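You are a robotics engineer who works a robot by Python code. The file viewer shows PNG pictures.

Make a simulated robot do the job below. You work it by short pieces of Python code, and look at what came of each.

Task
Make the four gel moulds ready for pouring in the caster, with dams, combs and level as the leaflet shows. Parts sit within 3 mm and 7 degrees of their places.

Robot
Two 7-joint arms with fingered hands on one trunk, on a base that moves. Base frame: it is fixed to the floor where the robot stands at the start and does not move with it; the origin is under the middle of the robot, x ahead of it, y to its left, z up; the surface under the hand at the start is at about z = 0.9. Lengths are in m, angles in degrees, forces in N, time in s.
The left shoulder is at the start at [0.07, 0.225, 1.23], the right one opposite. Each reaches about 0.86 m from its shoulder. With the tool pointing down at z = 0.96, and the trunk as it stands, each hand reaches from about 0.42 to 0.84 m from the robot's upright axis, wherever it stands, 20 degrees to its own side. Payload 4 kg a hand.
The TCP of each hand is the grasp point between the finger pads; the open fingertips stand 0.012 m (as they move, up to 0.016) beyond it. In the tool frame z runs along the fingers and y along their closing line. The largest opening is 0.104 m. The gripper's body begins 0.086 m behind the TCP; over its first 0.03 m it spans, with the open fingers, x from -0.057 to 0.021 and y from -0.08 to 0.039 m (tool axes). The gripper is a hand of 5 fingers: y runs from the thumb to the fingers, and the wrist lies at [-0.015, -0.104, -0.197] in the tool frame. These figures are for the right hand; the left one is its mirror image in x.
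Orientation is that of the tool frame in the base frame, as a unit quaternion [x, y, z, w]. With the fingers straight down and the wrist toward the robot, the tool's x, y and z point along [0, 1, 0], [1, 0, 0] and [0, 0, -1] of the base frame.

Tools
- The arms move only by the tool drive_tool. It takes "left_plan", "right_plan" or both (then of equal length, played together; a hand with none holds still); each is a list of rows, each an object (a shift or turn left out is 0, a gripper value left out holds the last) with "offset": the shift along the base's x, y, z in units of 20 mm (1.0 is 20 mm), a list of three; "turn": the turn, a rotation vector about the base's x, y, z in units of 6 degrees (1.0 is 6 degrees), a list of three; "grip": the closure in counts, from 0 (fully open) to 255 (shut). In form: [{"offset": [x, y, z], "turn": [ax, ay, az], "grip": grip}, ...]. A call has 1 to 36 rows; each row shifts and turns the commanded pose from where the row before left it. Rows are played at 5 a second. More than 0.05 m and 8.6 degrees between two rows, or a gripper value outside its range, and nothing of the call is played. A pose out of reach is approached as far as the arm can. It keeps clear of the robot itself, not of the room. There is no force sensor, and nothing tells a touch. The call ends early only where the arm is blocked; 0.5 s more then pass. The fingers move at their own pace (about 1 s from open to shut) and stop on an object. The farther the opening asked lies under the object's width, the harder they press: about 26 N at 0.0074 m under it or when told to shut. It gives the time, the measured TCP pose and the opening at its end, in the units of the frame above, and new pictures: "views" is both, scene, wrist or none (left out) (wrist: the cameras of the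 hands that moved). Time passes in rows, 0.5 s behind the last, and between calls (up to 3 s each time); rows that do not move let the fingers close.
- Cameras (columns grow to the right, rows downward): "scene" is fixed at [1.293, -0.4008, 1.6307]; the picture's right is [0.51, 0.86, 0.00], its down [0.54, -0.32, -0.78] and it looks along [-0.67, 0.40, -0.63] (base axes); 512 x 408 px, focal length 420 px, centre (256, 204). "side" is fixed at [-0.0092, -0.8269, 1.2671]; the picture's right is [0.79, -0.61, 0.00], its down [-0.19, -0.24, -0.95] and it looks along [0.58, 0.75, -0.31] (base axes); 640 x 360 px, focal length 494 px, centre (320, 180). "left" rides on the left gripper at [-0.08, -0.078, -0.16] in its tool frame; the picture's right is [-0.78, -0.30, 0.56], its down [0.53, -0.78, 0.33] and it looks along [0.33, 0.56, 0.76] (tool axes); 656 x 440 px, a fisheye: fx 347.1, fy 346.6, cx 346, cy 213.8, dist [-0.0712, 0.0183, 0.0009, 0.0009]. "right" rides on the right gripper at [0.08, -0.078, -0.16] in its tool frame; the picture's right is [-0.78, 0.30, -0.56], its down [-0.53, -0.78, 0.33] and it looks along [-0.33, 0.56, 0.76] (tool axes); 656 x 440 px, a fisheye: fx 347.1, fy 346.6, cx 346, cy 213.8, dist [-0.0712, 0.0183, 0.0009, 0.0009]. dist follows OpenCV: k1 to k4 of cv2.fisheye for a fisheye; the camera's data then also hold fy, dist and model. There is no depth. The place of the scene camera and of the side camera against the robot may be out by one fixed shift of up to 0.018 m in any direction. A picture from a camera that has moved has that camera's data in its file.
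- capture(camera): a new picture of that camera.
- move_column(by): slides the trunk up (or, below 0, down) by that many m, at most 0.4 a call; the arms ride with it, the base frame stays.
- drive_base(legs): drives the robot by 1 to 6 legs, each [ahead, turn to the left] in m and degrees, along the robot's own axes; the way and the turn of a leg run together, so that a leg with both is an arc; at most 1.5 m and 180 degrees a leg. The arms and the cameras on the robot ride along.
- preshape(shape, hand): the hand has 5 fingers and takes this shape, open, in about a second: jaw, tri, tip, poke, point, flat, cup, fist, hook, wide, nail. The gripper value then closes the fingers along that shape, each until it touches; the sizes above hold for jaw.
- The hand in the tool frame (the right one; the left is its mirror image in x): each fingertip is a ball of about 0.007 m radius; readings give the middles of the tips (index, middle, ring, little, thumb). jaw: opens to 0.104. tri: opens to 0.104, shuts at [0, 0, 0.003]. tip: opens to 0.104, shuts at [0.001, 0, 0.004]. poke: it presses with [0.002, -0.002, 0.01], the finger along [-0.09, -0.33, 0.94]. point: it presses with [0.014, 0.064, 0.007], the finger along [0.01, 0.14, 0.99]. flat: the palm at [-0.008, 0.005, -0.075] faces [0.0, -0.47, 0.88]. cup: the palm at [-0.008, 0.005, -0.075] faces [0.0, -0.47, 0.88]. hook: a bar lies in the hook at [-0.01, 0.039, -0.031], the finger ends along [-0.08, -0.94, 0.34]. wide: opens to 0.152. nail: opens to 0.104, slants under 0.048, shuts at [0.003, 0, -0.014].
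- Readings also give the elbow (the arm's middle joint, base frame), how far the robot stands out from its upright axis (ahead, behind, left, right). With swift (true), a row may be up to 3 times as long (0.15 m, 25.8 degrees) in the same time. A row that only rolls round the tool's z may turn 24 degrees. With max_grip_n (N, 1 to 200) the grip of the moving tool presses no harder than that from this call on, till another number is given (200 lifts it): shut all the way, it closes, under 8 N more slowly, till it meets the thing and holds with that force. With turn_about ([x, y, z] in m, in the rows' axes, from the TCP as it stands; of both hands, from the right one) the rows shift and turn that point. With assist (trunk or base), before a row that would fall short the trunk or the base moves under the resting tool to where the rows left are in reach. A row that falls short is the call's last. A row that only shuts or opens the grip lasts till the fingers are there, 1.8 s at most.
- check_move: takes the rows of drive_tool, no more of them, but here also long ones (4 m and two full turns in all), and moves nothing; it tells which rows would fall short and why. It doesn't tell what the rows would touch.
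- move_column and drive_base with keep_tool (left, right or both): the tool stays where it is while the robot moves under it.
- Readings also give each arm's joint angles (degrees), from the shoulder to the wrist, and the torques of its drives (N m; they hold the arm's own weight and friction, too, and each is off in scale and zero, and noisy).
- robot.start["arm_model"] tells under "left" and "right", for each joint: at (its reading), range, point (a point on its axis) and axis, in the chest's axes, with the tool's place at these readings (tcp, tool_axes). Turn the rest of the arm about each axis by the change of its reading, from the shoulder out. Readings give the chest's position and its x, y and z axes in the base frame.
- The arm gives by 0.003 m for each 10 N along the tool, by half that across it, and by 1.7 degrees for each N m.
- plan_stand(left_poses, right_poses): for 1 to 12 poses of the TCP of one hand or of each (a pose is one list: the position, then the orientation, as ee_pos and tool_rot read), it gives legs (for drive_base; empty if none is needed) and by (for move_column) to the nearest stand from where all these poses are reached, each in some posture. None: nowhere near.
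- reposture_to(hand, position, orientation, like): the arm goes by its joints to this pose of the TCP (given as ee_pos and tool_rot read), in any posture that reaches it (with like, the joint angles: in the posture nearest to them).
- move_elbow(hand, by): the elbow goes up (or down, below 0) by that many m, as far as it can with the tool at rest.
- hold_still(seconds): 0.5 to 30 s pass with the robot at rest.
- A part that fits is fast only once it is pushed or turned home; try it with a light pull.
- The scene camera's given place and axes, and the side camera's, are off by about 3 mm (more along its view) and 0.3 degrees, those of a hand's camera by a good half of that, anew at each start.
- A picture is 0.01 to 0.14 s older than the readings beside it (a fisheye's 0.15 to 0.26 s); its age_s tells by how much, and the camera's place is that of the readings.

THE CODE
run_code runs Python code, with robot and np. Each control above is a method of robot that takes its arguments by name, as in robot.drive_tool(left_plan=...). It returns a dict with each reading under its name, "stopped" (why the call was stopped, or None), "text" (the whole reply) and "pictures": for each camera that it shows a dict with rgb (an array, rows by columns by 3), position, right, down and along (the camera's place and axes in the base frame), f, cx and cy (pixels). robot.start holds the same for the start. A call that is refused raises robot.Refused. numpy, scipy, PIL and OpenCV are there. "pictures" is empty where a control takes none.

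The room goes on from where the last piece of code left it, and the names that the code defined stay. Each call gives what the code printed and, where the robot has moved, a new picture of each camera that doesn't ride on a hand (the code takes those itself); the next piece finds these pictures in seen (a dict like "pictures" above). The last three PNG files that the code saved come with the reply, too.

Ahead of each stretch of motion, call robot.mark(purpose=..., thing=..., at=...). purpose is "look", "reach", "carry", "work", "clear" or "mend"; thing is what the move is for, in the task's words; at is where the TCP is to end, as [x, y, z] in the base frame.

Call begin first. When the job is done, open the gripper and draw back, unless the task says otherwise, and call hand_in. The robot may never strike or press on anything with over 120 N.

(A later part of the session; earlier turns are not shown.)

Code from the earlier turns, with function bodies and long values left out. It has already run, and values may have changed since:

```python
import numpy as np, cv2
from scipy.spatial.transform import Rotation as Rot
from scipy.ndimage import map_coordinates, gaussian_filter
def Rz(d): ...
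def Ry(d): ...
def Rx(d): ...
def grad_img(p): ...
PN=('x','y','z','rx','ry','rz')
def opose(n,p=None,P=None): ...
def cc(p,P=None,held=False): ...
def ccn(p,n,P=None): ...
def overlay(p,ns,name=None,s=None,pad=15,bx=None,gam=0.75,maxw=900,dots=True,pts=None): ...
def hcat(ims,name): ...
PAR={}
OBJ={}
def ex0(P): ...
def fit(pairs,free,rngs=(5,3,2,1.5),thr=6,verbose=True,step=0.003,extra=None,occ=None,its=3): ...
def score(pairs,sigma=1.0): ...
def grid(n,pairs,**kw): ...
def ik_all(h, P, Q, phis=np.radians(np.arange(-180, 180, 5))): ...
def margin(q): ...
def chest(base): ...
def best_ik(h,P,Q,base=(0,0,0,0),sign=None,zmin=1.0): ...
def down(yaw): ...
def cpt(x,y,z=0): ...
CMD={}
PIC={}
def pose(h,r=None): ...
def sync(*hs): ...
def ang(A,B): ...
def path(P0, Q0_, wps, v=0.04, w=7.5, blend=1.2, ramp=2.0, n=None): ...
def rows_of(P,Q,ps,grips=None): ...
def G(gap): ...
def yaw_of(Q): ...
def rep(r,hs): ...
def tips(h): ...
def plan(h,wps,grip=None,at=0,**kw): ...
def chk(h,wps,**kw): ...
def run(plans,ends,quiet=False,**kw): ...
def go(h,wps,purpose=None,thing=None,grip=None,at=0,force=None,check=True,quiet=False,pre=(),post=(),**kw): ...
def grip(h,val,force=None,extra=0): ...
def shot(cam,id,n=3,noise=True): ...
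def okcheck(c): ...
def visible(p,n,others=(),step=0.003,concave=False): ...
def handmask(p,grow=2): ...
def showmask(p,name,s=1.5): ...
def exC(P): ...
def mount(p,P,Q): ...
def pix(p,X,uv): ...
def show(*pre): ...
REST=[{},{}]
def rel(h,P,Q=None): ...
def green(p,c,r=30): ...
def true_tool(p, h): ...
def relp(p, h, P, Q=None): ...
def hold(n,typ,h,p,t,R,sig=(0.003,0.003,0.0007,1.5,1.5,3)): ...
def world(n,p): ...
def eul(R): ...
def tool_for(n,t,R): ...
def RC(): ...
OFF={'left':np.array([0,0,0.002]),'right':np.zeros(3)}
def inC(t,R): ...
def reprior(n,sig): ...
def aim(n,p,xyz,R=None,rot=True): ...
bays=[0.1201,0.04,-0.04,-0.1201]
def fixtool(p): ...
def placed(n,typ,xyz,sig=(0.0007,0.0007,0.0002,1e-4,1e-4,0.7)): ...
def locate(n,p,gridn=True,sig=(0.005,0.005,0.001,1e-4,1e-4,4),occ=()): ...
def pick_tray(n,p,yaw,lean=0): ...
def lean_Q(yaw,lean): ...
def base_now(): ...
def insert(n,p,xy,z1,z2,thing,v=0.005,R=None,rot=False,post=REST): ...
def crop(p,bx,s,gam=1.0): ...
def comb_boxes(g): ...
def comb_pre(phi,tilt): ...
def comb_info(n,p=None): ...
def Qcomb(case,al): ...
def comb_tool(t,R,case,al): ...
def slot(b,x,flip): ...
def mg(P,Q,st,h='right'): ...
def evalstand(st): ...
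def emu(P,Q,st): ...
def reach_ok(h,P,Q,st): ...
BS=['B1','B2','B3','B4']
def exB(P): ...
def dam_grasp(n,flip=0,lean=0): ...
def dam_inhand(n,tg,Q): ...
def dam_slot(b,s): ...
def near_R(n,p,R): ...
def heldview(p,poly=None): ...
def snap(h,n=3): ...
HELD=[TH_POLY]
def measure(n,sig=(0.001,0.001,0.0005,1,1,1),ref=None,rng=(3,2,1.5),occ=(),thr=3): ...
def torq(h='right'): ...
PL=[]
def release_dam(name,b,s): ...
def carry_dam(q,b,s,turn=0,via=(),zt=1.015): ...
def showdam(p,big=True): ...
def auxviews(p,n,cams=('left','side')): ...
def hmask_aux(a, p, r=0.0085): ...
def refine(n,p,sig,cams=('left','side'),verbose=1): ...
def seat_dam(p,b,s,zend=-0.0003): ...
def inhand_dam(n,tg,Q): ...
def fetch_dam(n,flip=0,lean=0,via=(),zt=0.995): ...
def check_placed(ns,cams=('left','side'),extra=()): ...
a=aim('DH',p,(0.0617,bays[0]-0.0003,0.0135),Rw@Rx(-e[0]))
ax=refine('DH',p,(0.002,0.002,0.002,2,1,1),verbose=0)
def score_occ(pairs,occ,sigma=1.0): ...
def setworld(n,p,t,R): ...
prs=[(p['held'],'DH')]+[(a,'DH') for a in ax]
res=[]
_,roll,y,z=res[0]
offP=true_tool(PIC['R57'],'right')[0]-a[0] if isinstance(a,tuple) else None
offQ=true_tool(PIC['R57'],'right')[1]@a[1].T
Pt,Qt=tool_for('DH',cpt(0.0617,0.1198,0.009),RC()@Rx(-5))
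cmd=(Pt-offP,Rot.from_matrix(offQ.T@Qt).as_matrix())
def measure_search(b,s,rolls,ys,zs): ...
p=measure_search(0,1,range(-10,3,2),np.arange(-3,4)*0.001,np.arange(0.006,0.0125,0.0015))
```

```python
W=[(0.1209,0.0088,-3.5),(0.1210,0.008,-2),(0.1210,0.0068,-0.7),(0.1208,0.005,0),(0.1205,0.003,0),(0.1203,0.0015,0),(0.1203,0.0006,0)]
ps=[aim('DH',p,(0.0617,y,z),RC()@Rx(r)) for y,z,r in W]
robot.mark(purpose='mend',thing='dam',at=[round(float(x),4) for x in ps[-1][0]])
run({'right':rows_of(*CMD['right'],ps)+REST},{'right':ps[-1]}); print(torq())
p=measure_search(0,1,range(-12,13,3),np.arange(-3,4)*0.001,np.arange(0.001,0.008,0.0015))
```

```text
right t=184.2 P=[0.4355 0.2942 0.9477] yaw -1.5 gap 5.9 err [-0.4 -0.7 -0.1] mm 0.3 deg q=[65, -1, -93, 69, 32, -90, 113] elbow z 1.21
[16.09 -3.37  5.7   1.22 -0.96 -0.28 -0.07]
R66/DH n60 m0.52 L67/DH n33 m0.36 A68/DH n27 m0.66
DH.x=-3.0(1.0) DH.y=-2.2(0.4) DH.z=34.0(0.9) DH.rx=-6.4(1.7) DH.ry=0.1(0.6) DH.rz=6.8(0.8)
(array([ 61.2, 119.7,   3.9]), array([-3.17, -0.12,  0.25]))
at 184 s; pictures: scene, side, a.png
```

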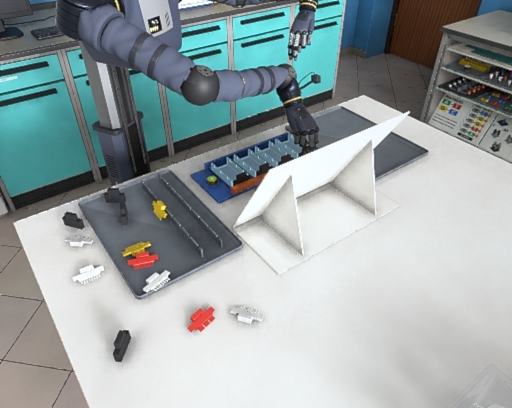

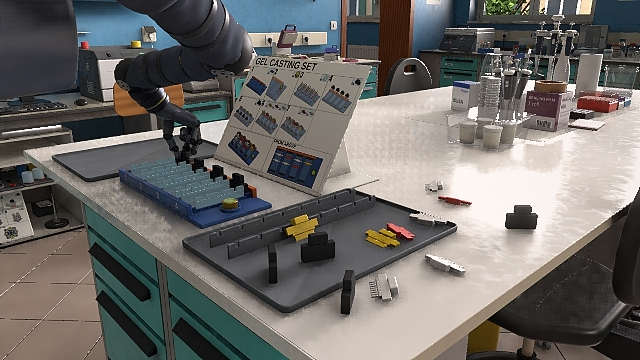

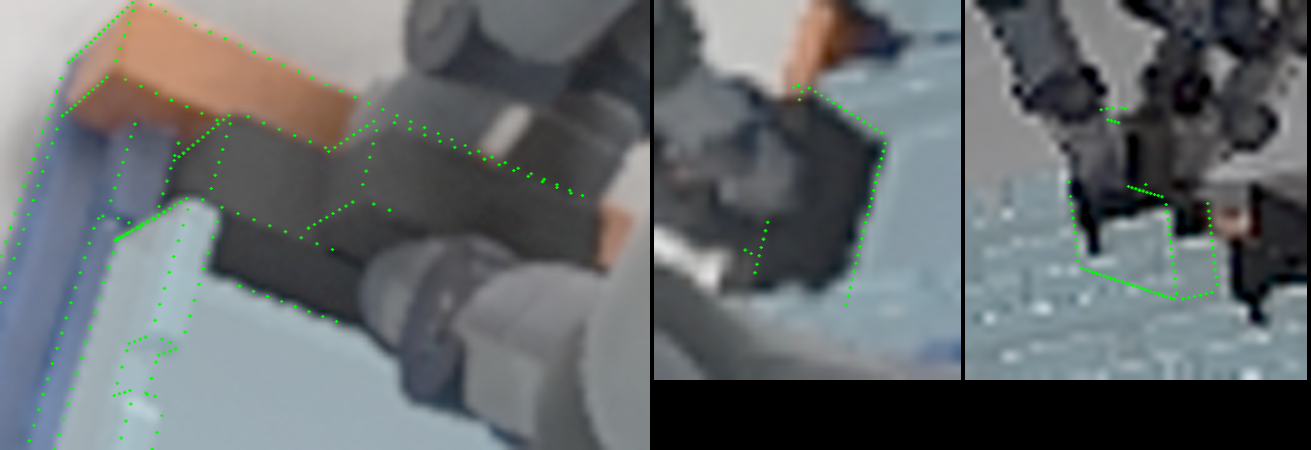

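```python
release_dam('F1',0,1)
OFF['right']=np.array([0.0005,-0.0005,0.0005])
q=fetch_dam('D7',lean=-20,via=[((0.50,-0.05,1.0),down(15)@Ry(-5)),((0.62,-0.25,1.0),down(35)@Ry(-15))])
V=check_placed(PL); hcat([overlay(heldview(q),['DH'],bx=(250,220,380,340),maxw=400,gam=0.55)]+[overlay(v,PL,maxw=550,pad=8,gam=0.6) for v in V],'a.png')
```

```text
right t=185.7 P=[0.4369 0.2929 0.9493] yaw -1.5 gap 20.9 err [ 1.  -2.   1.5] mm 0.3 deg q=[65, -1, -93, 69, 32, -90, 113] elbow z 1.21
right t=191.5 P=[ 0.7874 -0.3896  0.9426] yaw 52.1 gap 29.2 err [ 1.  -1.1  2. ] mm 0.1 deg q=[54, 76, -91, 50, 150, -25, -90] elbow z 1.29
right t=193.2 P=[ 0.7876 -0.3898  0.9421] yaw 52.1 gap 5.7 err [ 1.2 -1.3  1.5] mm 0.1 deg q=[54, 76, -91, 50, 150, -25, -90] elbow z 1.29
[[0.0091, 0.0099, 0.004], [-0.0081, 0.0116, 0.0039], [-0.0002, -0.011, 0.0033]]
R69/DH n104 m0.19
DH.x=14.0(0.4) DH.y=-1.2(0.3) DH.z=38.2(0.7) DH.rx=-0.9(0.9) DH.ry=2.7(0.4) DH.rz=3.9(0.6)
F4 [  61.9 -119.6    1.4] [-0.09 -0.49  0.95]
F3 [ 62.4 -40.    1.4] [0.11 0.22 0.14]
F2 [62.1 40.5  1.6] [ 0.28 -0.36 -0.42]
F1 [ 61.9 120.6   1.3] [-0.97 -0.35  0.09]
at 193 s; pictures: scene, side, a.png
```

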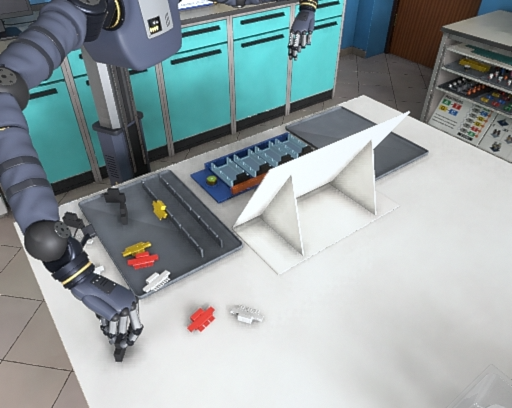

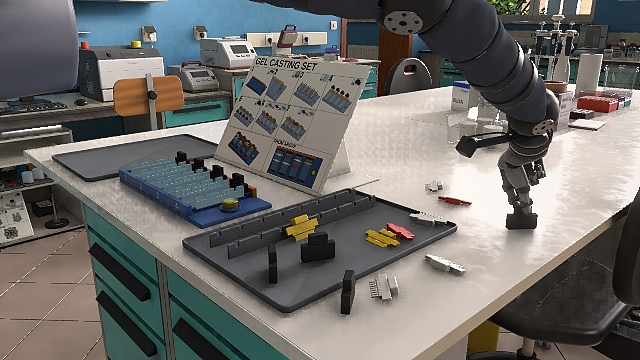

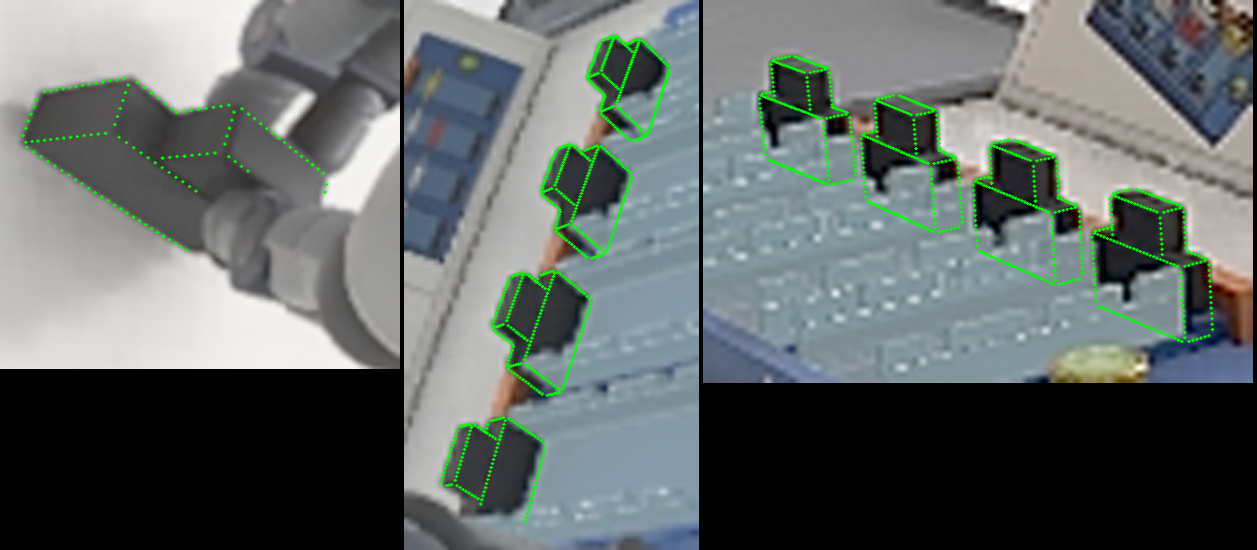

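```python
def carry_wps(b,s,turn,via,zt=1.015):
    tl,Rl=opose('DH'); R=min((RC(),RC()@Rz(180)),key=lambda R:ang(R@Rl.T,down(5+turn)))
    Ph,Qh=tool_for('DH',cpt(*dam_slot(b,s),0.033),R); Ph=Ph-OFF['right']; Pc,Qc=CMD['right']
    return [(Pc+[0,0,0.02],None,1.8),((Pc[0]-0.01,Pc[1],zt),None)]+list(via)+[((Ph[0],Ph[1],zt),Qh),(Ph,Qh,2)]
wp=carry_wps(0,-1,180,[((0.55,-0.25,1.015),down(100)@Ry(-20)),((0.40,0.0,1.015),down(150)@Ry(-20))])
c=chk('right',wp,blend=1.0)
```

```text
28 rows: every row is in reach
right fingertips at the last pose, as now bent (base frame): [[0.306, 0.276, 0.979], [0.304, 0.292, 0.985], [0.326, 0.288, 1.051], [0.327, 0.296, 1.06], [0.327, 0.285, 0.982]]
at 193 s; pictures: scene, side
```

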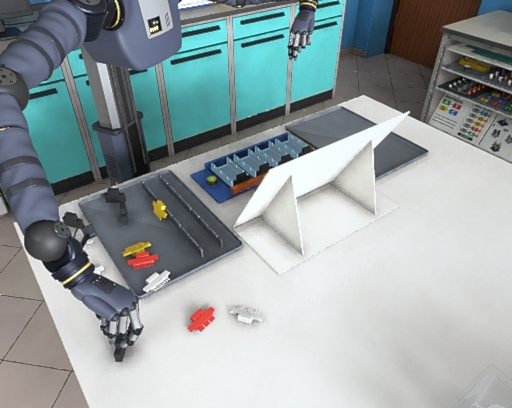

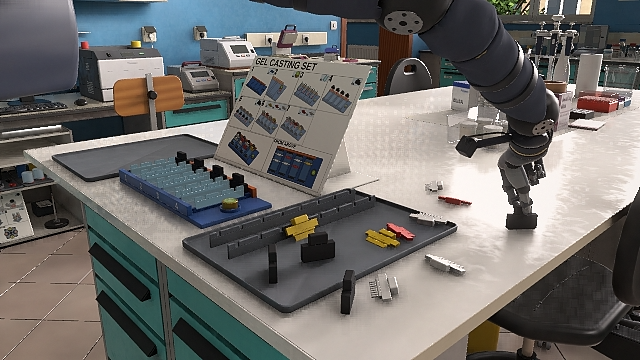

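```python
def carry_dam2(b,s,turn,via):
    go('right',carry_wps(b,s,turn,via),'carry','dam',post=REST,blend=1.0)
    p=measure('DH',sig=(0.001,0.0012,0.0006,1.5,2,2),occ=PL); ax=refine('DH',p,(0.002,0.002,0.0015,1.5,2,2),verbose=1)
    hcat([overlay(p,['DH','C']+BS+PL,bx=(60,130,460,440),maxw=800)]+[overlay(a_,['DH'],maxw=330,pad=10,gam=0.6) for a_ in ax],'a.png'); return p
p=carry_dam2(0,-1,180,[((0.55,-0.25,1.015),down(100)@Ry(-20)),((0.40,0.0,1.015),down(150)@Ry(-20))])
```

```text
right t=199.4 P=[0.3143 0.284  0.9848] yaw -178.7 gap 5.3 err [-0.2 -0.3  0.7] mm 0.2 deg q=[68, 9, -87, 69, 112, -66, -104] elbow z 1.22
R72 in C [-60.4 120.3  33.9] [ -0.61  -0.57 178.16] | in hand [13.8 -1.  38.3] [-1.6, 2.0, 2.0] | pic [-0.2, -0.2, -0.6, -1.1, 1.3, -0.8]
R72/DH n109 m0.36 L73/DH n85 m0.29 A74/DH n116 m0.15
DH.x=13.5(0.3) DH.y=-1.5(0.2) DH.z=37.0(0.4) DH.rx=-2.8(0.7) DH.ry=1.5(0.5) DH.rz=1.2(0.5)
refined in C [-59.8 120.1  35.2] [ -1.75  -1.08 177.34]
at 199 s; pictures: scene, side, a.png
```

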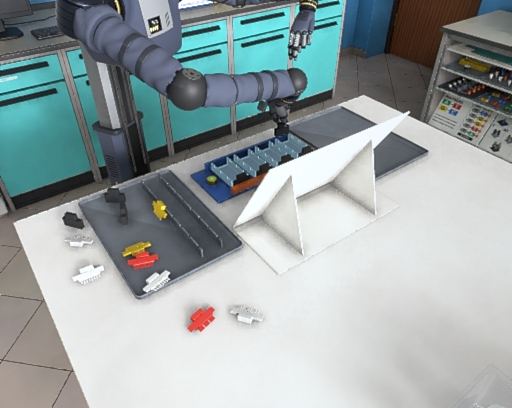

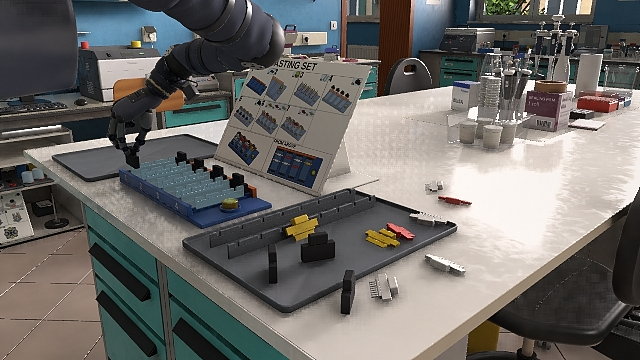

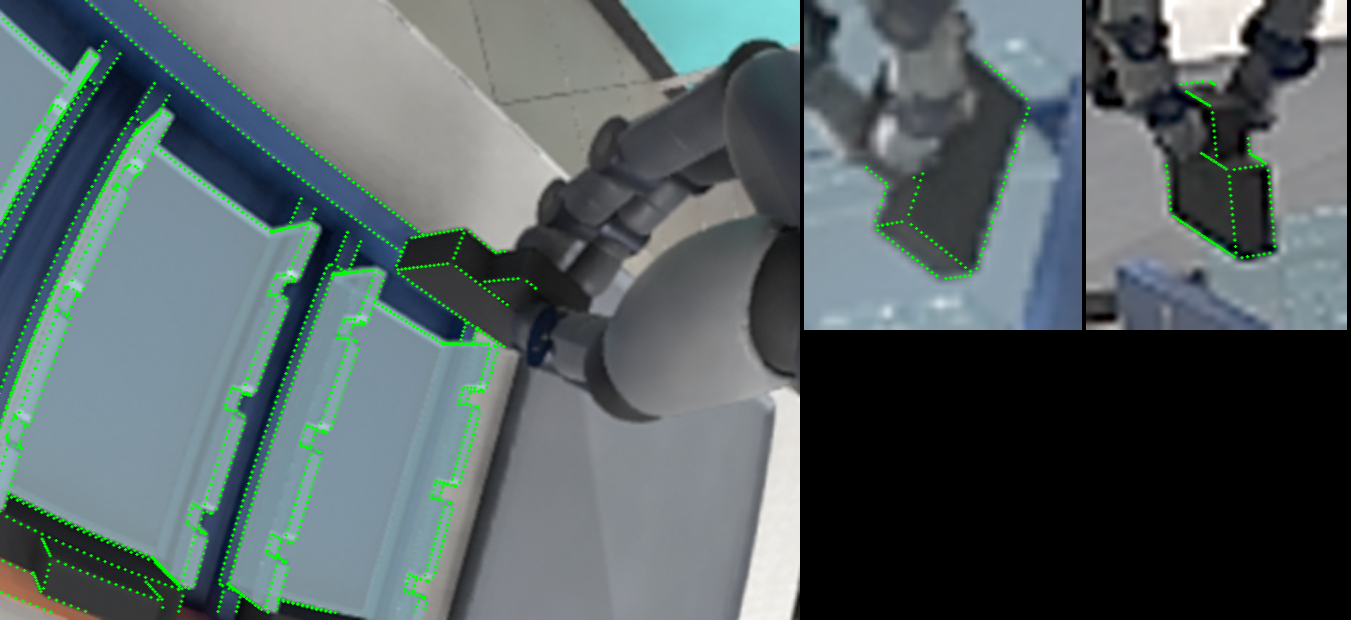

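```python
def dam_stage1(p,b,s):
    R=near_R('DH',p,RC()); y=bays[b]
    W=[(0.0624,0.0325),(0.0628,0.030),(0.0626,0.0255),(0.0614,0.0235),(0.0614,0.0215),(0.0616,0.018),(0.0617,0.0165)]
    ps=[aim('DH',p,(s*x,y,z),R) for x,z in W]; R_=rows_of(*CMD['right'],ps); R_.insert(2,{})
    robot.mark(purpose='carry',thing='dam',at=[round(float(x),4) for x in ps[-1][0]])
    run({'right':R_+REST},{'right':ps[-1]}); print('torques',torq())
    p=measure('DH',sig=(0.001,0.001,0.001,2,1,1.5),occ=PL); p['ax']=refine('DH',p,(0.001,0.001,0.001,1.5,1,1),verbose=0); return p
def dam_stage2(p,b,s,low=-1):
    R=near_R('DH',p,RC()); y=bays[b]
    W=[(0.015,-0.6,3),(0.0125,-0.9,6),(0.0099,-0.9,6),(0.0097,0.0,6),(0.0096,0.8,5.5),(0.009,0.9,3.5),(0.0078,0.9,1.5),(0.006,0.6,0),(0.0035,0.2,0),(0.0007,0,0)]
    ps=[aim('DH',p,(s*0.0618,y+low*d*0.001,z),RC()@Rx(-low*r)@RC().T@R) for z,d,r in W]
    robot.mark(purpose='carry',thing='dam',at=[round(float(x),4) for x in ps[-1][0]])
    run({'right':rows_of(*CMD['right'],ps)+REST},{'right':ps[-1]}); print('torques',torq())
    p=measure('DH',sig=(0.002,0.001,0.002,3,1,1),occ=PL); ax=refine('DH',p,(0.002,0.001,0.002,3,1,1),verbose=0)
    hcat([overlay(p['held'],['DH'],bx=(240,220,380,340),maxw=500,gam=0.55)]+[overlay(a_,['DH'],maxw=330,pad=10,gam=0.6) for a_ in ax],'b.png'); return p
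p=dam_stage1(p,0,-1)
hcat([overlay(p,['DH','C','B1'],bx=(225,220,380,340),maxw=700,gam=0.55)]+[overlay(a_,['DH'],maxw=330,pad=10,gam=0.6) for a_ in p['ax']],'a.png')
```

```text
right t=201.6 P=[0.3129 0.2841 0.9671] yaw -176.2 gap 5.3 err [ 1.1 -1.2  1.8] mm 0.4 deg q=[67, 6, -88, 65, 111, -68, -107] elbow z 1.22
torques [16.69 -3.18  6.4   1.55  0.7   0.04 -0.15]
R75 in C [-60.9 118.8  16.2] [  0.01   0.41 179.48] | in hand [13.8 -1.7 37.1] [-2.9, 1.6, 0.8] | pic [0.2, 0.5, -0.3, -1.2, 0.9, -0.5]
refined in C [-60.8 118.8  16.3] [ -0.03   0.46 179.37]
at 202 s; pictures: scene, side, a.png
```

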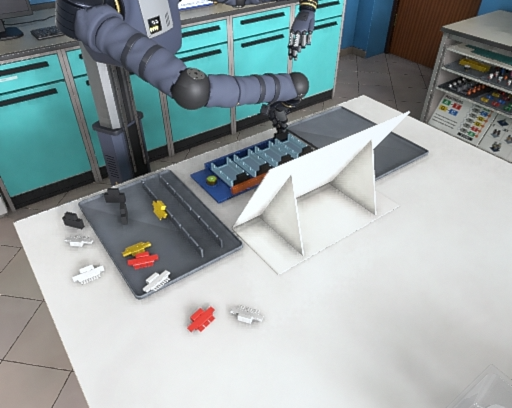

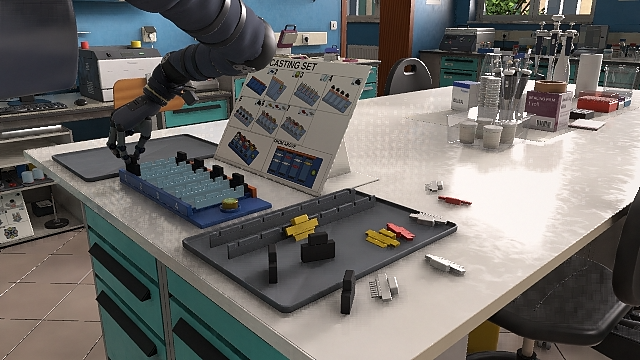

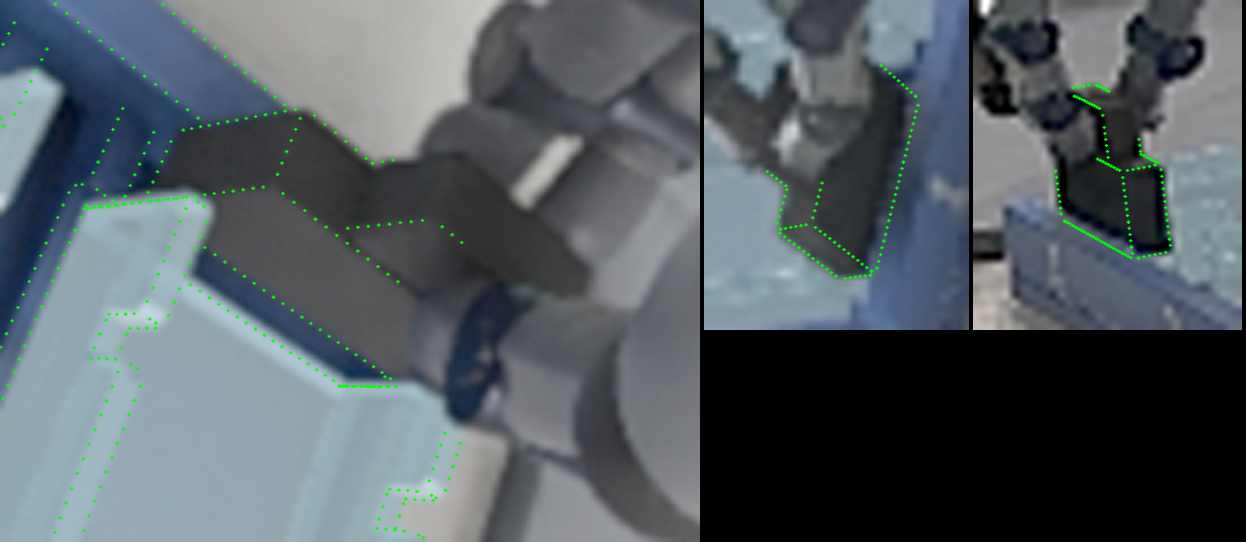

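```python
def low_side(p,b): return 1 if inC(*world('DH',p))[0][1]/1000-bays[b]<0 else -1
p=dam_stage2(p,0,-1,low_side(p,0))
```

```text
right t=204.0 P=[0.3144 0.2861 0.9516] yaw -175.8 gap 5.3 err [ 3.4 -0.5  1.9] mm 0.3 deg q=[65, 4, -88, 61, 110, -69, -109] elbow z 1.21
torques [15.69 -2.73  5.98  1.56  0.36  0.49  0.02]
R78 in C [-61.6 121.    2.4] [  -0.05   -0.58 -179.72] | in hand [13.3 -1.4 37. ] [-3.3, 1.3, 1.1] | pic [0.0, -0.8, -1.5, 1.1, -0.0, -0.8]
refined in C [-61.6 120.9   2.4] [   0.23   -0.65 -179.55]
at 204 s; pictures: scene, side, b.png
```

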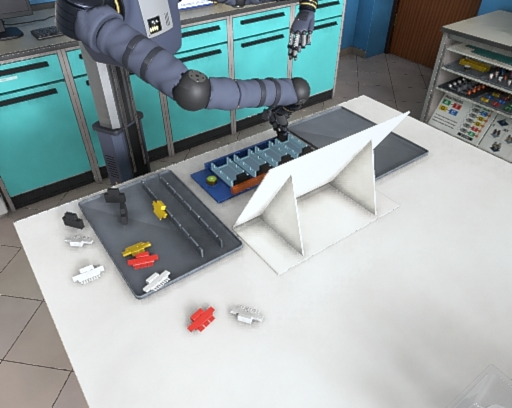

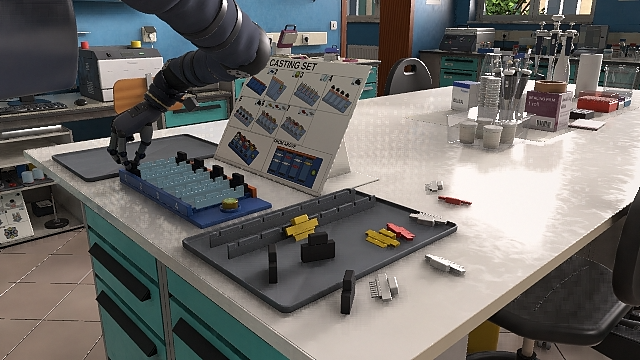

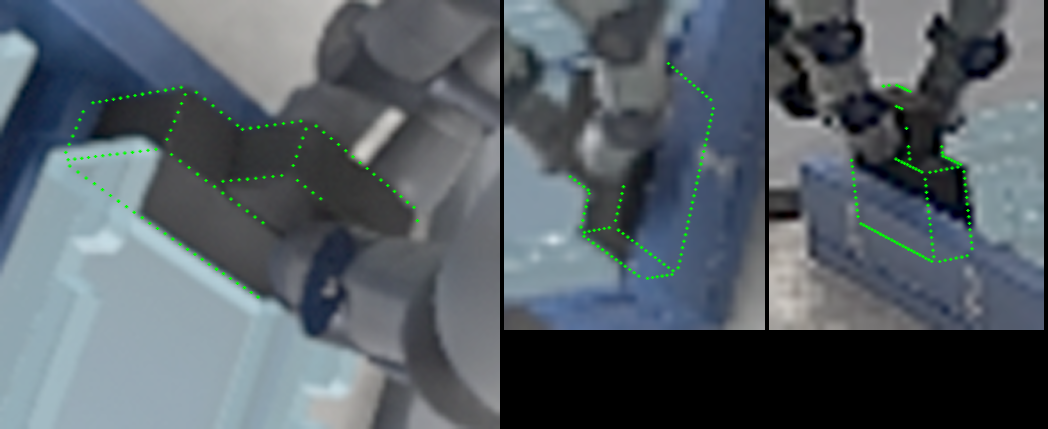

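```python
release_dam('N1',0,-1)
q=fetch_dam('D2',via=[((0.38,0.0,1.0),down(135)@Ry(-8))])
V=check_placed(['N1']); hcat([overlay(heldview(q),['DH'],bx=(250,220,380,340),maxw=400,gam=0.55)]+[overlay(v,['N1'],maxw=350,pad=8,gam=0.6) for v in V],'b.png')
p=carry_dam2(1,-1,180,[((0.38,-0.03,1.015),down(130))])
```

```text
right t=205.5 P=[0.3131 0.2857 0.9505] yaw -175.6 gap 23.7 err [ 2.1 -0.9  0.8] mm 0.5 deg q=[65, 4, -88, 61, 110, -69, -109] elbow z 1.21
right t=210.3 P=[ 0.419  -0.2685  0.9445] yaw 72.5 gap 32.4 err [ 1.7  1.4 -0.3] mm 0.3 deg q=[67, 111, -121, 122, 121, -13, -71] elbow z 1.38
right t=212.2 P=[ 0.419  -0.2687  0.9449] yaw 72.4 gap 7.3 err [1.7 1.2 0.1] mm 0.3 deg q=[67, 111, -120, 122, 121, -13, -71] elbow z 1.38
[[0.0103, 0.0073, 0.0039], [-0.0081, 0.009, 0.0034], [0.0, -0.0136, 0.0029]]
R81/DH n90 m0.25
DH.x=1.4(0.4) DH.y=-3.3(0.5) DH.z=39.7(0.8) DH.rx=0.2(0.8) DH.ry=0.9(0.7) DH.rz=3.2(0.9)
N1 [-61.4 120.4   1.7] [-0.65  0.71  0.41]
right t=217.1 P=[0.3216 0.2044 0.9846] yaw -178.2 gap 6.9 err [ 3.4 -0.5  1.5] mm 0.1 deg q=[69, 12, -89, 74, 109, -80, -90] elbow z 1.23
R84 in C [-56.4  40.3  34.4] [  -0.05    1.24 -179.15] | in hand [ 0.9 -5.3 39.8] [0.2, 1.9, 4.3] | pic [0.3, 1.2, -0.9, 0.6, -0.3, -1.7]
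R84/DH n90 m0.29 L85/DH n85 m0.29 A86/DH n106 m0.27
DH.x=0.4(0.4) DH.y=-5.8(0.3) DH.z=39.0(0.4) DH.rx=-0.9(0.8) DH.ry=2.3(0.6) DH.rz=3.5(0.6)
refined in C [-55.8  40.7  35.2] [  -1.13    1.58 -179.93]
at 217 s; pictures: scene, side, b.png, a.png
```

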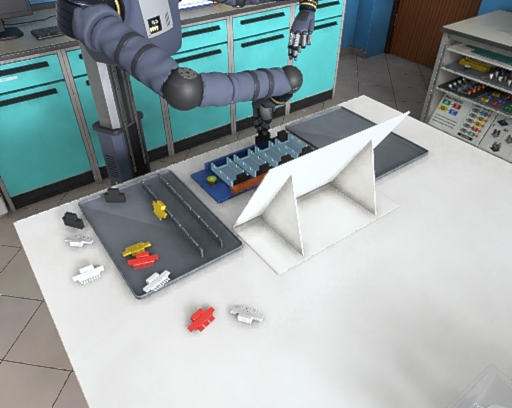

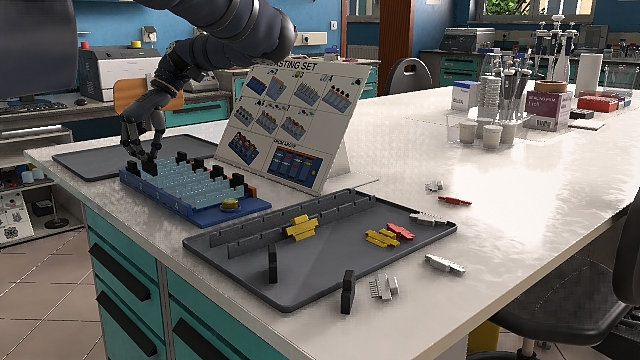

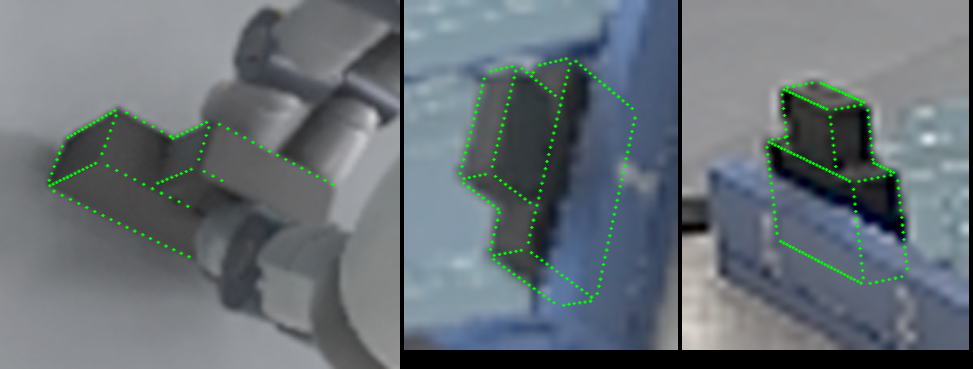

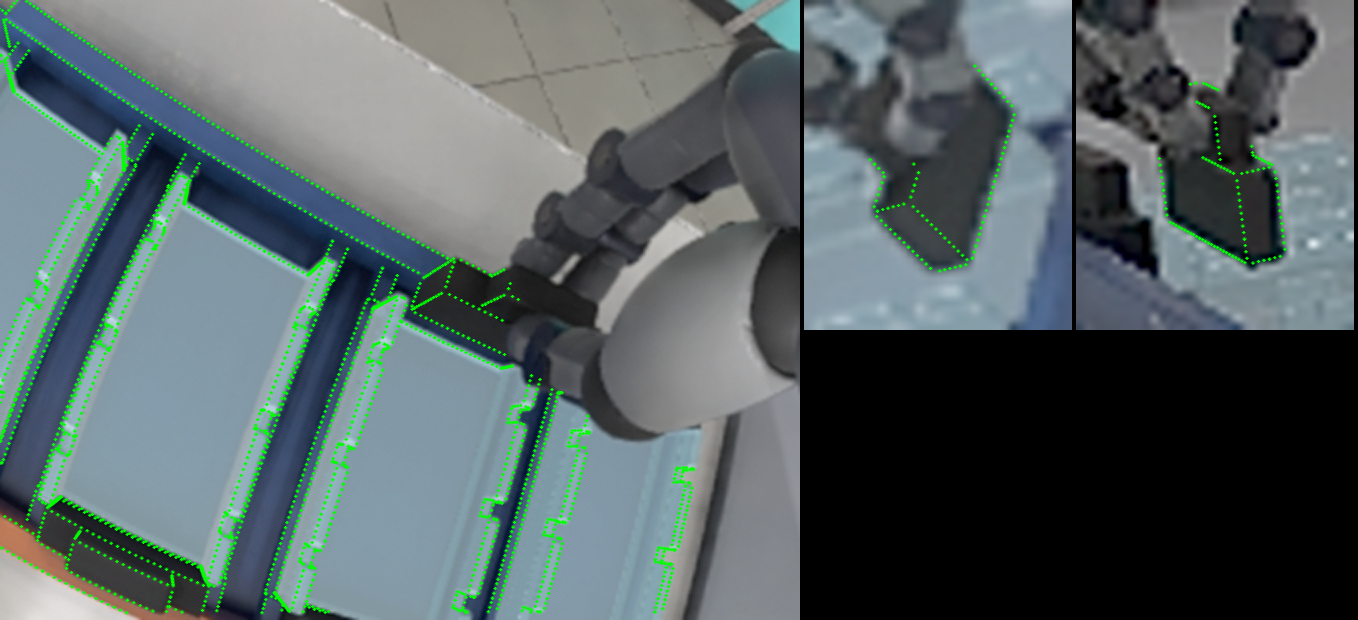

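```python
def seat2(p,b,s):
    p=dam_stage1(p,b,s); x,e=inC(*world('DH',p))
    hcat([overlay(p,['DH','C',BS[b]],bx=(225,220,380,340),maxw=600,gam=0.55)],'a.png')
    assert x[2]<18.2 and abs(abs(x[0])-61.8)<1.5 and abs(e[0])<2,'not in slot'
    return dam_stage2(p,b,s,low_side(p,b))
p=seat2(p,1,-1)
```

```text
right t=219.1 P=[0.3158 0.2042 0.9648] yaw -178.5 gap 6.9 err [ 2.5 -0.3  0.3] mm 0.4 deg q=[68, 10, -90, 71, 110, -79, -92] elbow z 1.22
torques [16.19 -2.13  6.38  1.6   0.63 -0.07 -0.05]
R87 in C [-61.7  39.9  15.7] [  0.84  -0.07 179.7 ] | in hand [ 0.7 -5.6 39. ] [-0.3, 2.2, 3.1] | pic [0.7, 0.3, -0.6, 0.3, 0.0, -0.5]
refined in C [-61.8  40.   15.6] [  0.81  -0.02 179.56]
right t=221.6 P=[0.3147 0.2044 0.9502] yaw -177.9 gap 6.7 err [1.4 0.5 0.6] mm 0.2 deg q=[66, 10, -90, 70, 109, -79, -94] elbow z 1.22
torques [14.39 -2.46  5.23  1.93  0.61 -0.06 -0.04]
R90 in C [-62.6  40.8   2. ] [ -1.34   0.37 179.72] | in hand [ 0.1 -5.9 39.2] [-1.7, 2.8, 2.7] | pic [-1.5, 0.2, -0.2, 0.7, -1.1, -0.5]
refined in C [-62.5  40.9   2. ] [ -1.51   0.52 179.48]
at 222 s; pictures: scene, side, a.png, b.png
```

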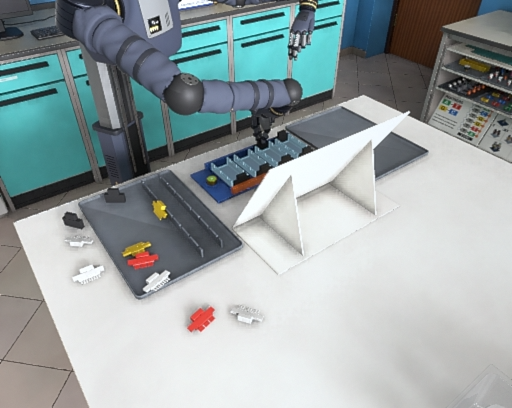

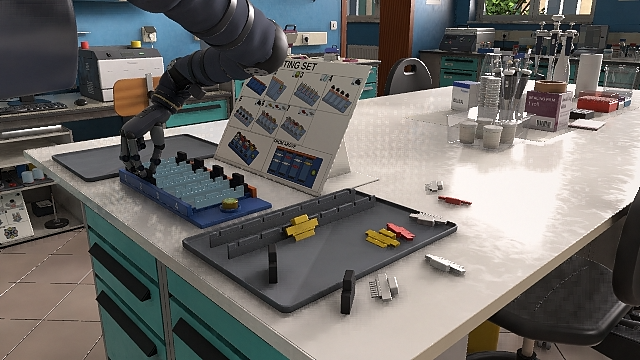

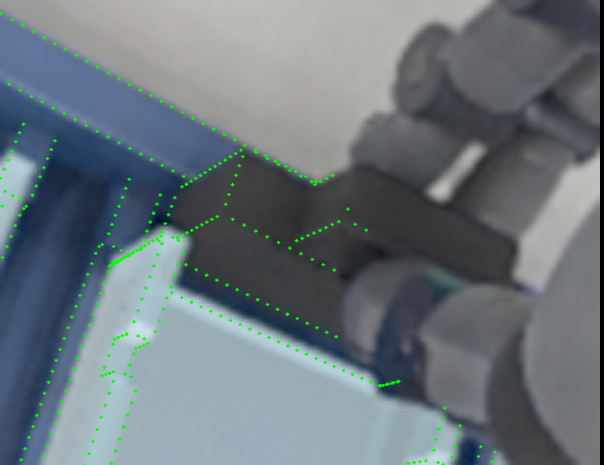

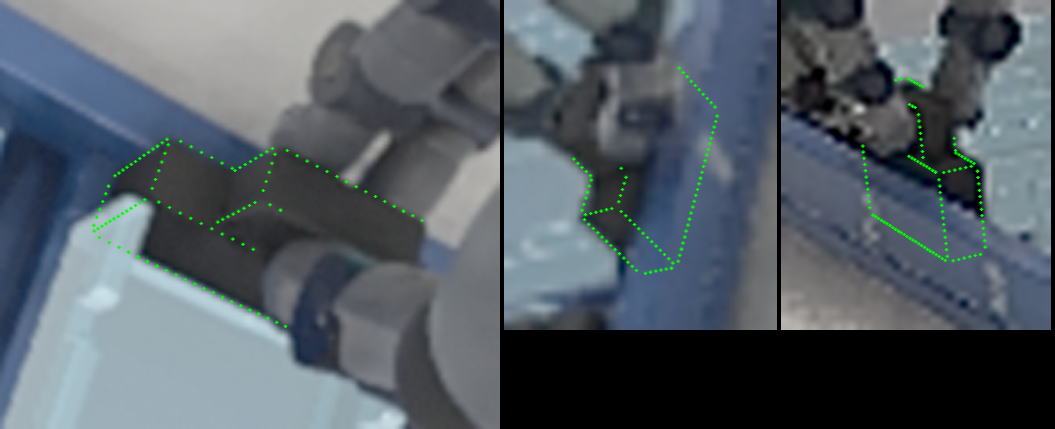

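```python
release_dam('N2',1,-1)
q=fetch_dam('D3',flip=1)
V=check_placed(['N1','N2']); hcat([overlay(heldview(q),['DH'],bx=(250,220,380,340),maxw=300,gam=0.55)]+[overlay(v,['N1','N2'],maxw=350,pad=8,gam=0.6) for v in V],'b.png')
OFF['right']=np.array([0.002,0,0.001])
p=carry_dam2(2,-1,180,[])
```

```text
right t=223.1 P=[0.3157 0.2043 0.9524] yaw -177.9 gap 21.8 err [2.4 0.4 2.8] mm 0.2 deg q=[66, 10, -90, 70, 109, -79, -94] elbow z 1.22
right t=227.7 P=[ 0.3777 -0.3901  0.9436] yaw 131.2 gap 30.0 err [ 2.4 -0.5  2.8] mm 0.3 deg q=[58, 109, -112, 103, 134, -56, -137] elbow z 1.39
right t=229.4 P=[ 0.3775 -0.3901  0.9439] yaw 131.2 gap 6.1 err [ 2.2 -0.5  3.1] mm 0.2 deg q=[58, 109, -112, 103, 134, -56, -136] elbow z 1.39
[[0.0088, 0.0079, 0.0045], [-0.0086, 0.0101, 0.0028], [-0.0002, -0.0131, 0.0029]]
R93/DH n106 m0.20
DH.x=2.6(0.3) DH.y=-2.6(0.3) DH.z=41.1(0.8) DH.rx=-0.3(0.7) DH.ry=1.6(0.4) DH.rz=4.5(0.6)
N1 [-61.2 120.5   1.6] [-0.78  0.58  0.41]
N2 [-61.6  40.2   1.7] [-0.11  0.38 -0.21]
right t=233.8 P=[0.3247 0.1266 0.9857] yaw -179.5 gap 6.1 err [-0.3  0.2  1.7] mm 0.1 deg q=[66, 26, -87, 92, 107, -78, -86] elbow z 1.22
R96 in C [-62.2 -39.3  33.9] [   0.01    0.45 -179.06] | in hand [ 2.3 -2.8 41.2] [-0.4, 1.7, 5.7] | pic [-0.9, 1.3, -2.1, -1.9, -1.3, 0.3]
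R96/DH n95 m0.28 L97/DH n76 m0.21 A98/DH n110 m0.18
DH.x=2.5(0.4) DH.y=-3.3(0.4) DH.z=40.0(0.4) DH.rx=-0.7(0.7) DH.ry=1.7(0.7) DH.rz=5.6(0.7)
refined in C [-61.7 -39.5  35.1] [  -0.26    0.4  -179.12]
at 234 s; pictures: scene, side, b.png, a.png
```

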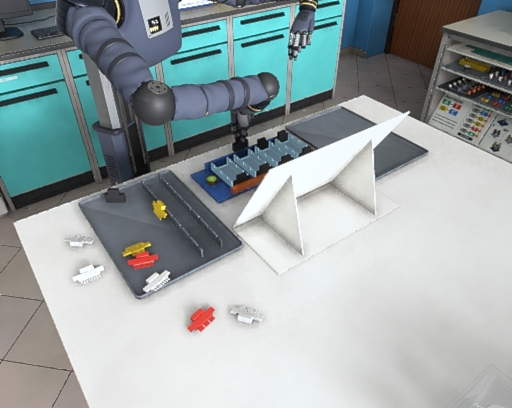

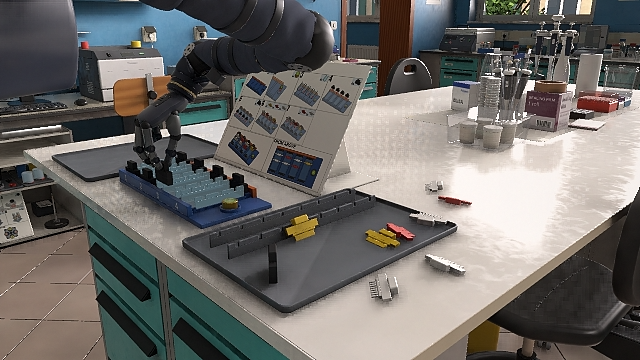

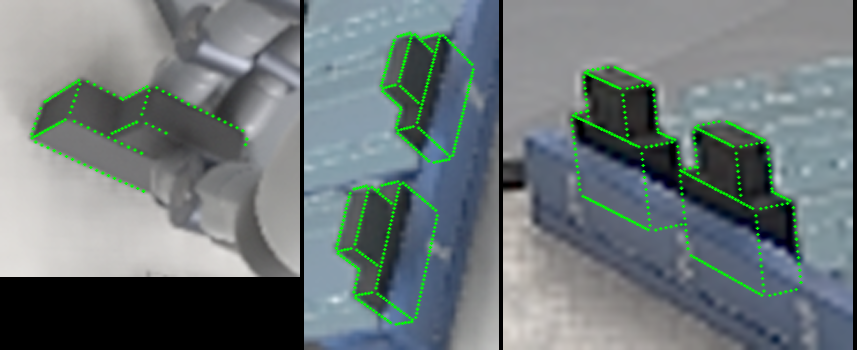

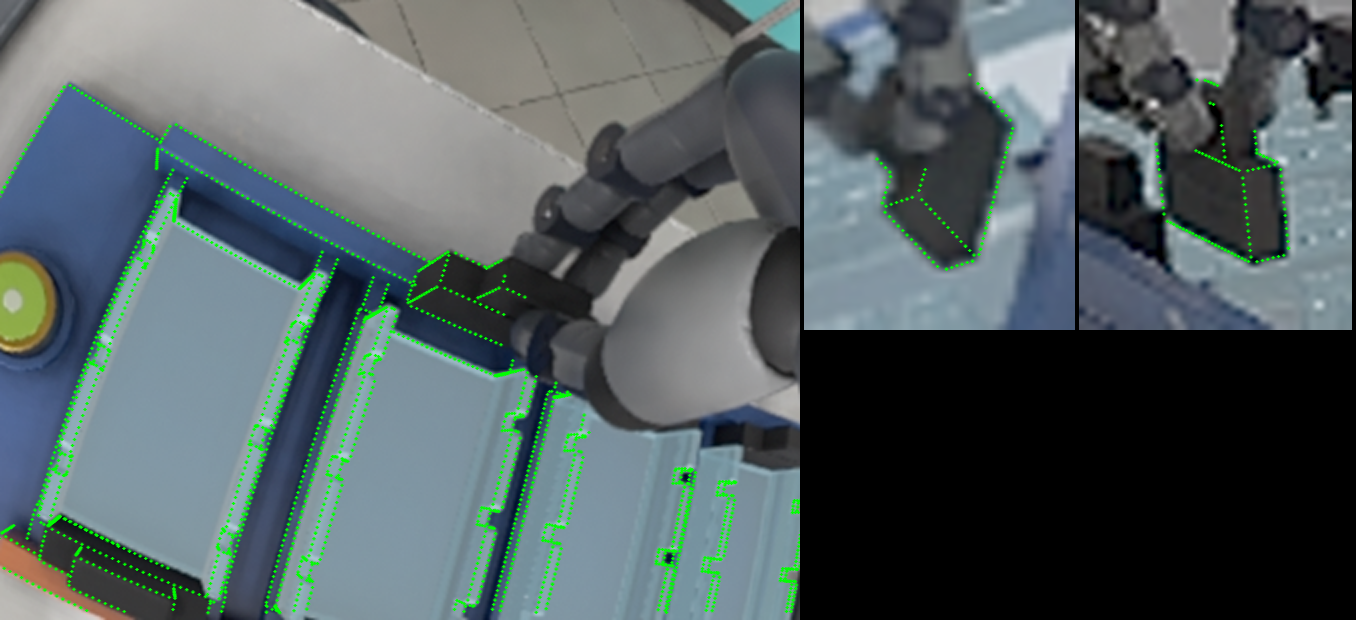

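```python
p=seat2(p,2,-1)
```

```text
right t=235.9 P=[0.3261 0.1266 0.9665] yaw 179.7 gap 6.1 err [0.8 0.5 1.1] mm 0.3 deg q=[64, 25, -88, 89, 106, -78, -88] elbow z 1.22
torques [14.83 -0.98  6.69  2.12  0.54 -0.05 -0.02]
R99 in C [-60.7 -41.7  15.5] [  -0.13   -0.39 -179.96] | in hand [ 2.4 -3.1 40.2] [-1.0, 1.6, 5.4] | pic [-1.5, -0.6, -1.3, 0.2, -0.2, -0.3]
refined in C [-60.6 -41.6  15.6] [  0.03  -0.41 179.96]
right t=238.4 P=[0.3258 0.1278 0.9528] yaw 179.6 gap 6.0 err [2.1 0.2 2.3] mm 0.2 deg q=[63, 24, -88, 88, 105, -77, -88] elbow z 1.21
torques [14.15 -2.14  6.58  1.76  0.38  0.34 -0.13]
R102 in C [-61.8 -39.3   1.8] [ -0.22   0.36 179.78] | in hand [ 2.7 -3.  40.4] [-1.1, 1.9, 5.2] | pic [-0.7, 0.7, 0.2, 0.4, -0.7, -0.3]
refined in C [-61.6 -39.4   2.2] [ -0.3    0.3  179.74]
at 238 s; pictures: scene, side, a.png, b.png
```

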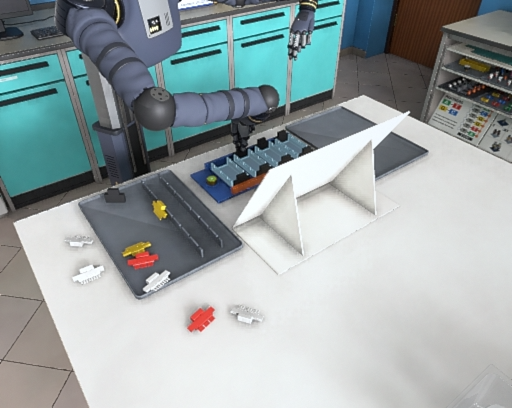

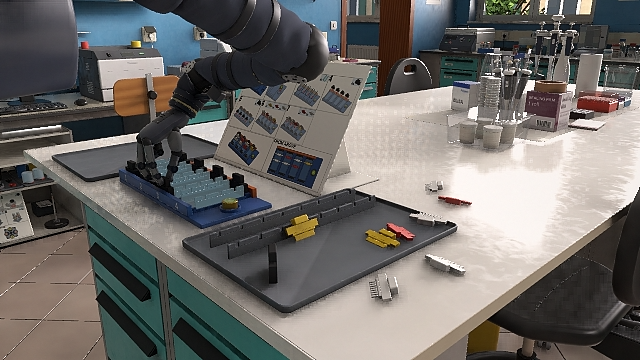

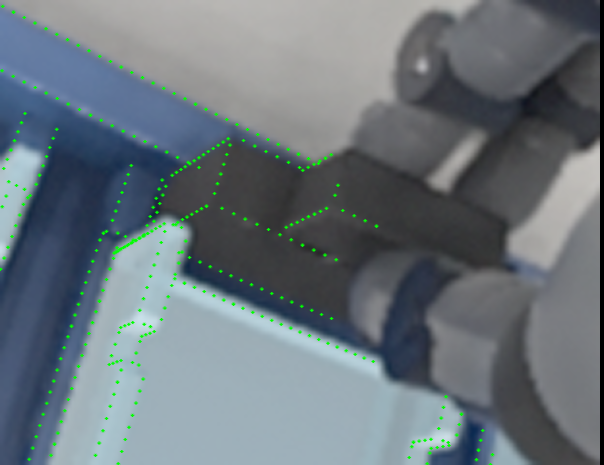

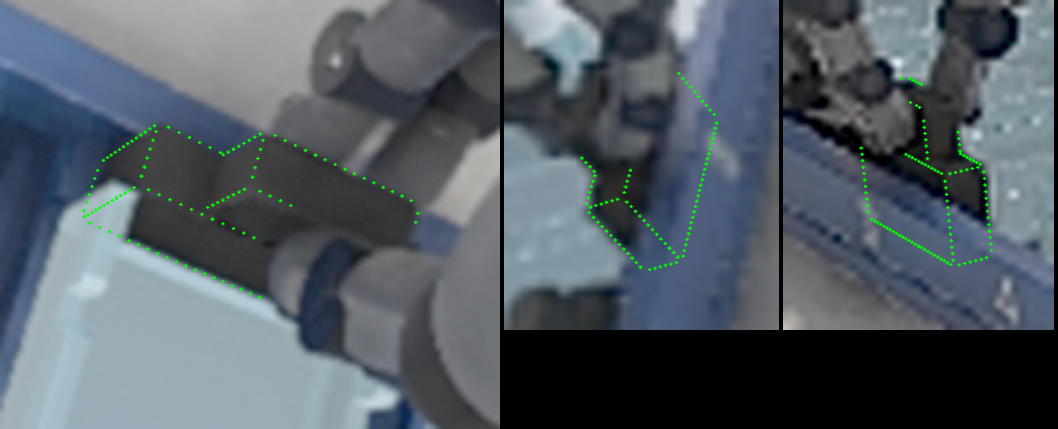

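```python
release_dam('N3',2,-1)
q=fetch_dam('D1',flip=1)
V=check_placed(['N3']); hcat([overlay(heldview(q),['DH'],bx=(250,220,380,340),maxw=300,gam=0.55)]+[overlay(v,['N3'],maxw=250,pad=8,gam=0.6) for v in V],'b.png')
p=carry_dam2(3,-1,180,[])
```

```text
right t=239.9 P=[0.3241 0.1286 0.9525] yaw 179.7 gap 21.9 err [0.4 1.  2. ] mm 0.3 deg q=[63, 24, -88, 88, 105, -77, -88] elbow z 1.21
right t=243.6 P=[ 0.3333 -0.2689  0.9448] yaw 148.4 gap 31.0 err [0.9 1.8 0.3] mm 0.2 deg q=[46, 99, -97, 122, 114, -50, -116] elbow z 1.37
right t=245.5 P=[ 0.3335 -0.2688  0.9448] yaw 148.4 gap 6.8 err [1.1 1.9 0.3] mm 0.1 deg q=[46, 100, -97, 122, 114, -50, -116] elbow z 1.37
[[0.0089, 0.0104, 0.0031], [-0.0091, 0.0106, 0.0042], [0.0003, -0.0112, 0.0032]]
R105/DH n100 m0.31
DH.x=0.1(0.4) DH.y=-1.4(0.7) DH.z=38.9(0.8) DH.rx=-0.1(0.8) DH.ry=2.3(0.9) DH.rz=1.4(0.8)
N3 [-61.5 -39.7   1.5] [-0.31  0.56  0.13]
right t=248.8 P=[0.3346 0.0434 0.9835] yaw -176.4 gap 6.8 err [ 1.  -0.5  1.7] mm 0.2 deg q=[63, 39, -86, 103, 106, -80, -91] elbow z 1.23
R108 in C [ -60.1 -120.4   32.4] [ -0.06   1.32 179.99] | in hand [ 0.2 -2.4 38.9] [0.1, 3.4, 1.4] | pic [-1.5, 1.5, 0.4, -2.3, 1.8, -1.3]
R108/DH n98 m0.18 L109/DH n78 m0.22 A110/DH n104 m0.19
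DH.x=0.5(0.3) DH.y=-3.1(0.3) DH.z=37.9(0.4) DH.rx=-0.0(0.7) DH.ry=3.8(0.6) DH.rz=1.1(0.7)
refined in C [ -59.4 -120.7   33.4] [ -0.17   1.63 179.64]
at 249 s; pictures: scene, side, b.png, a.png
```

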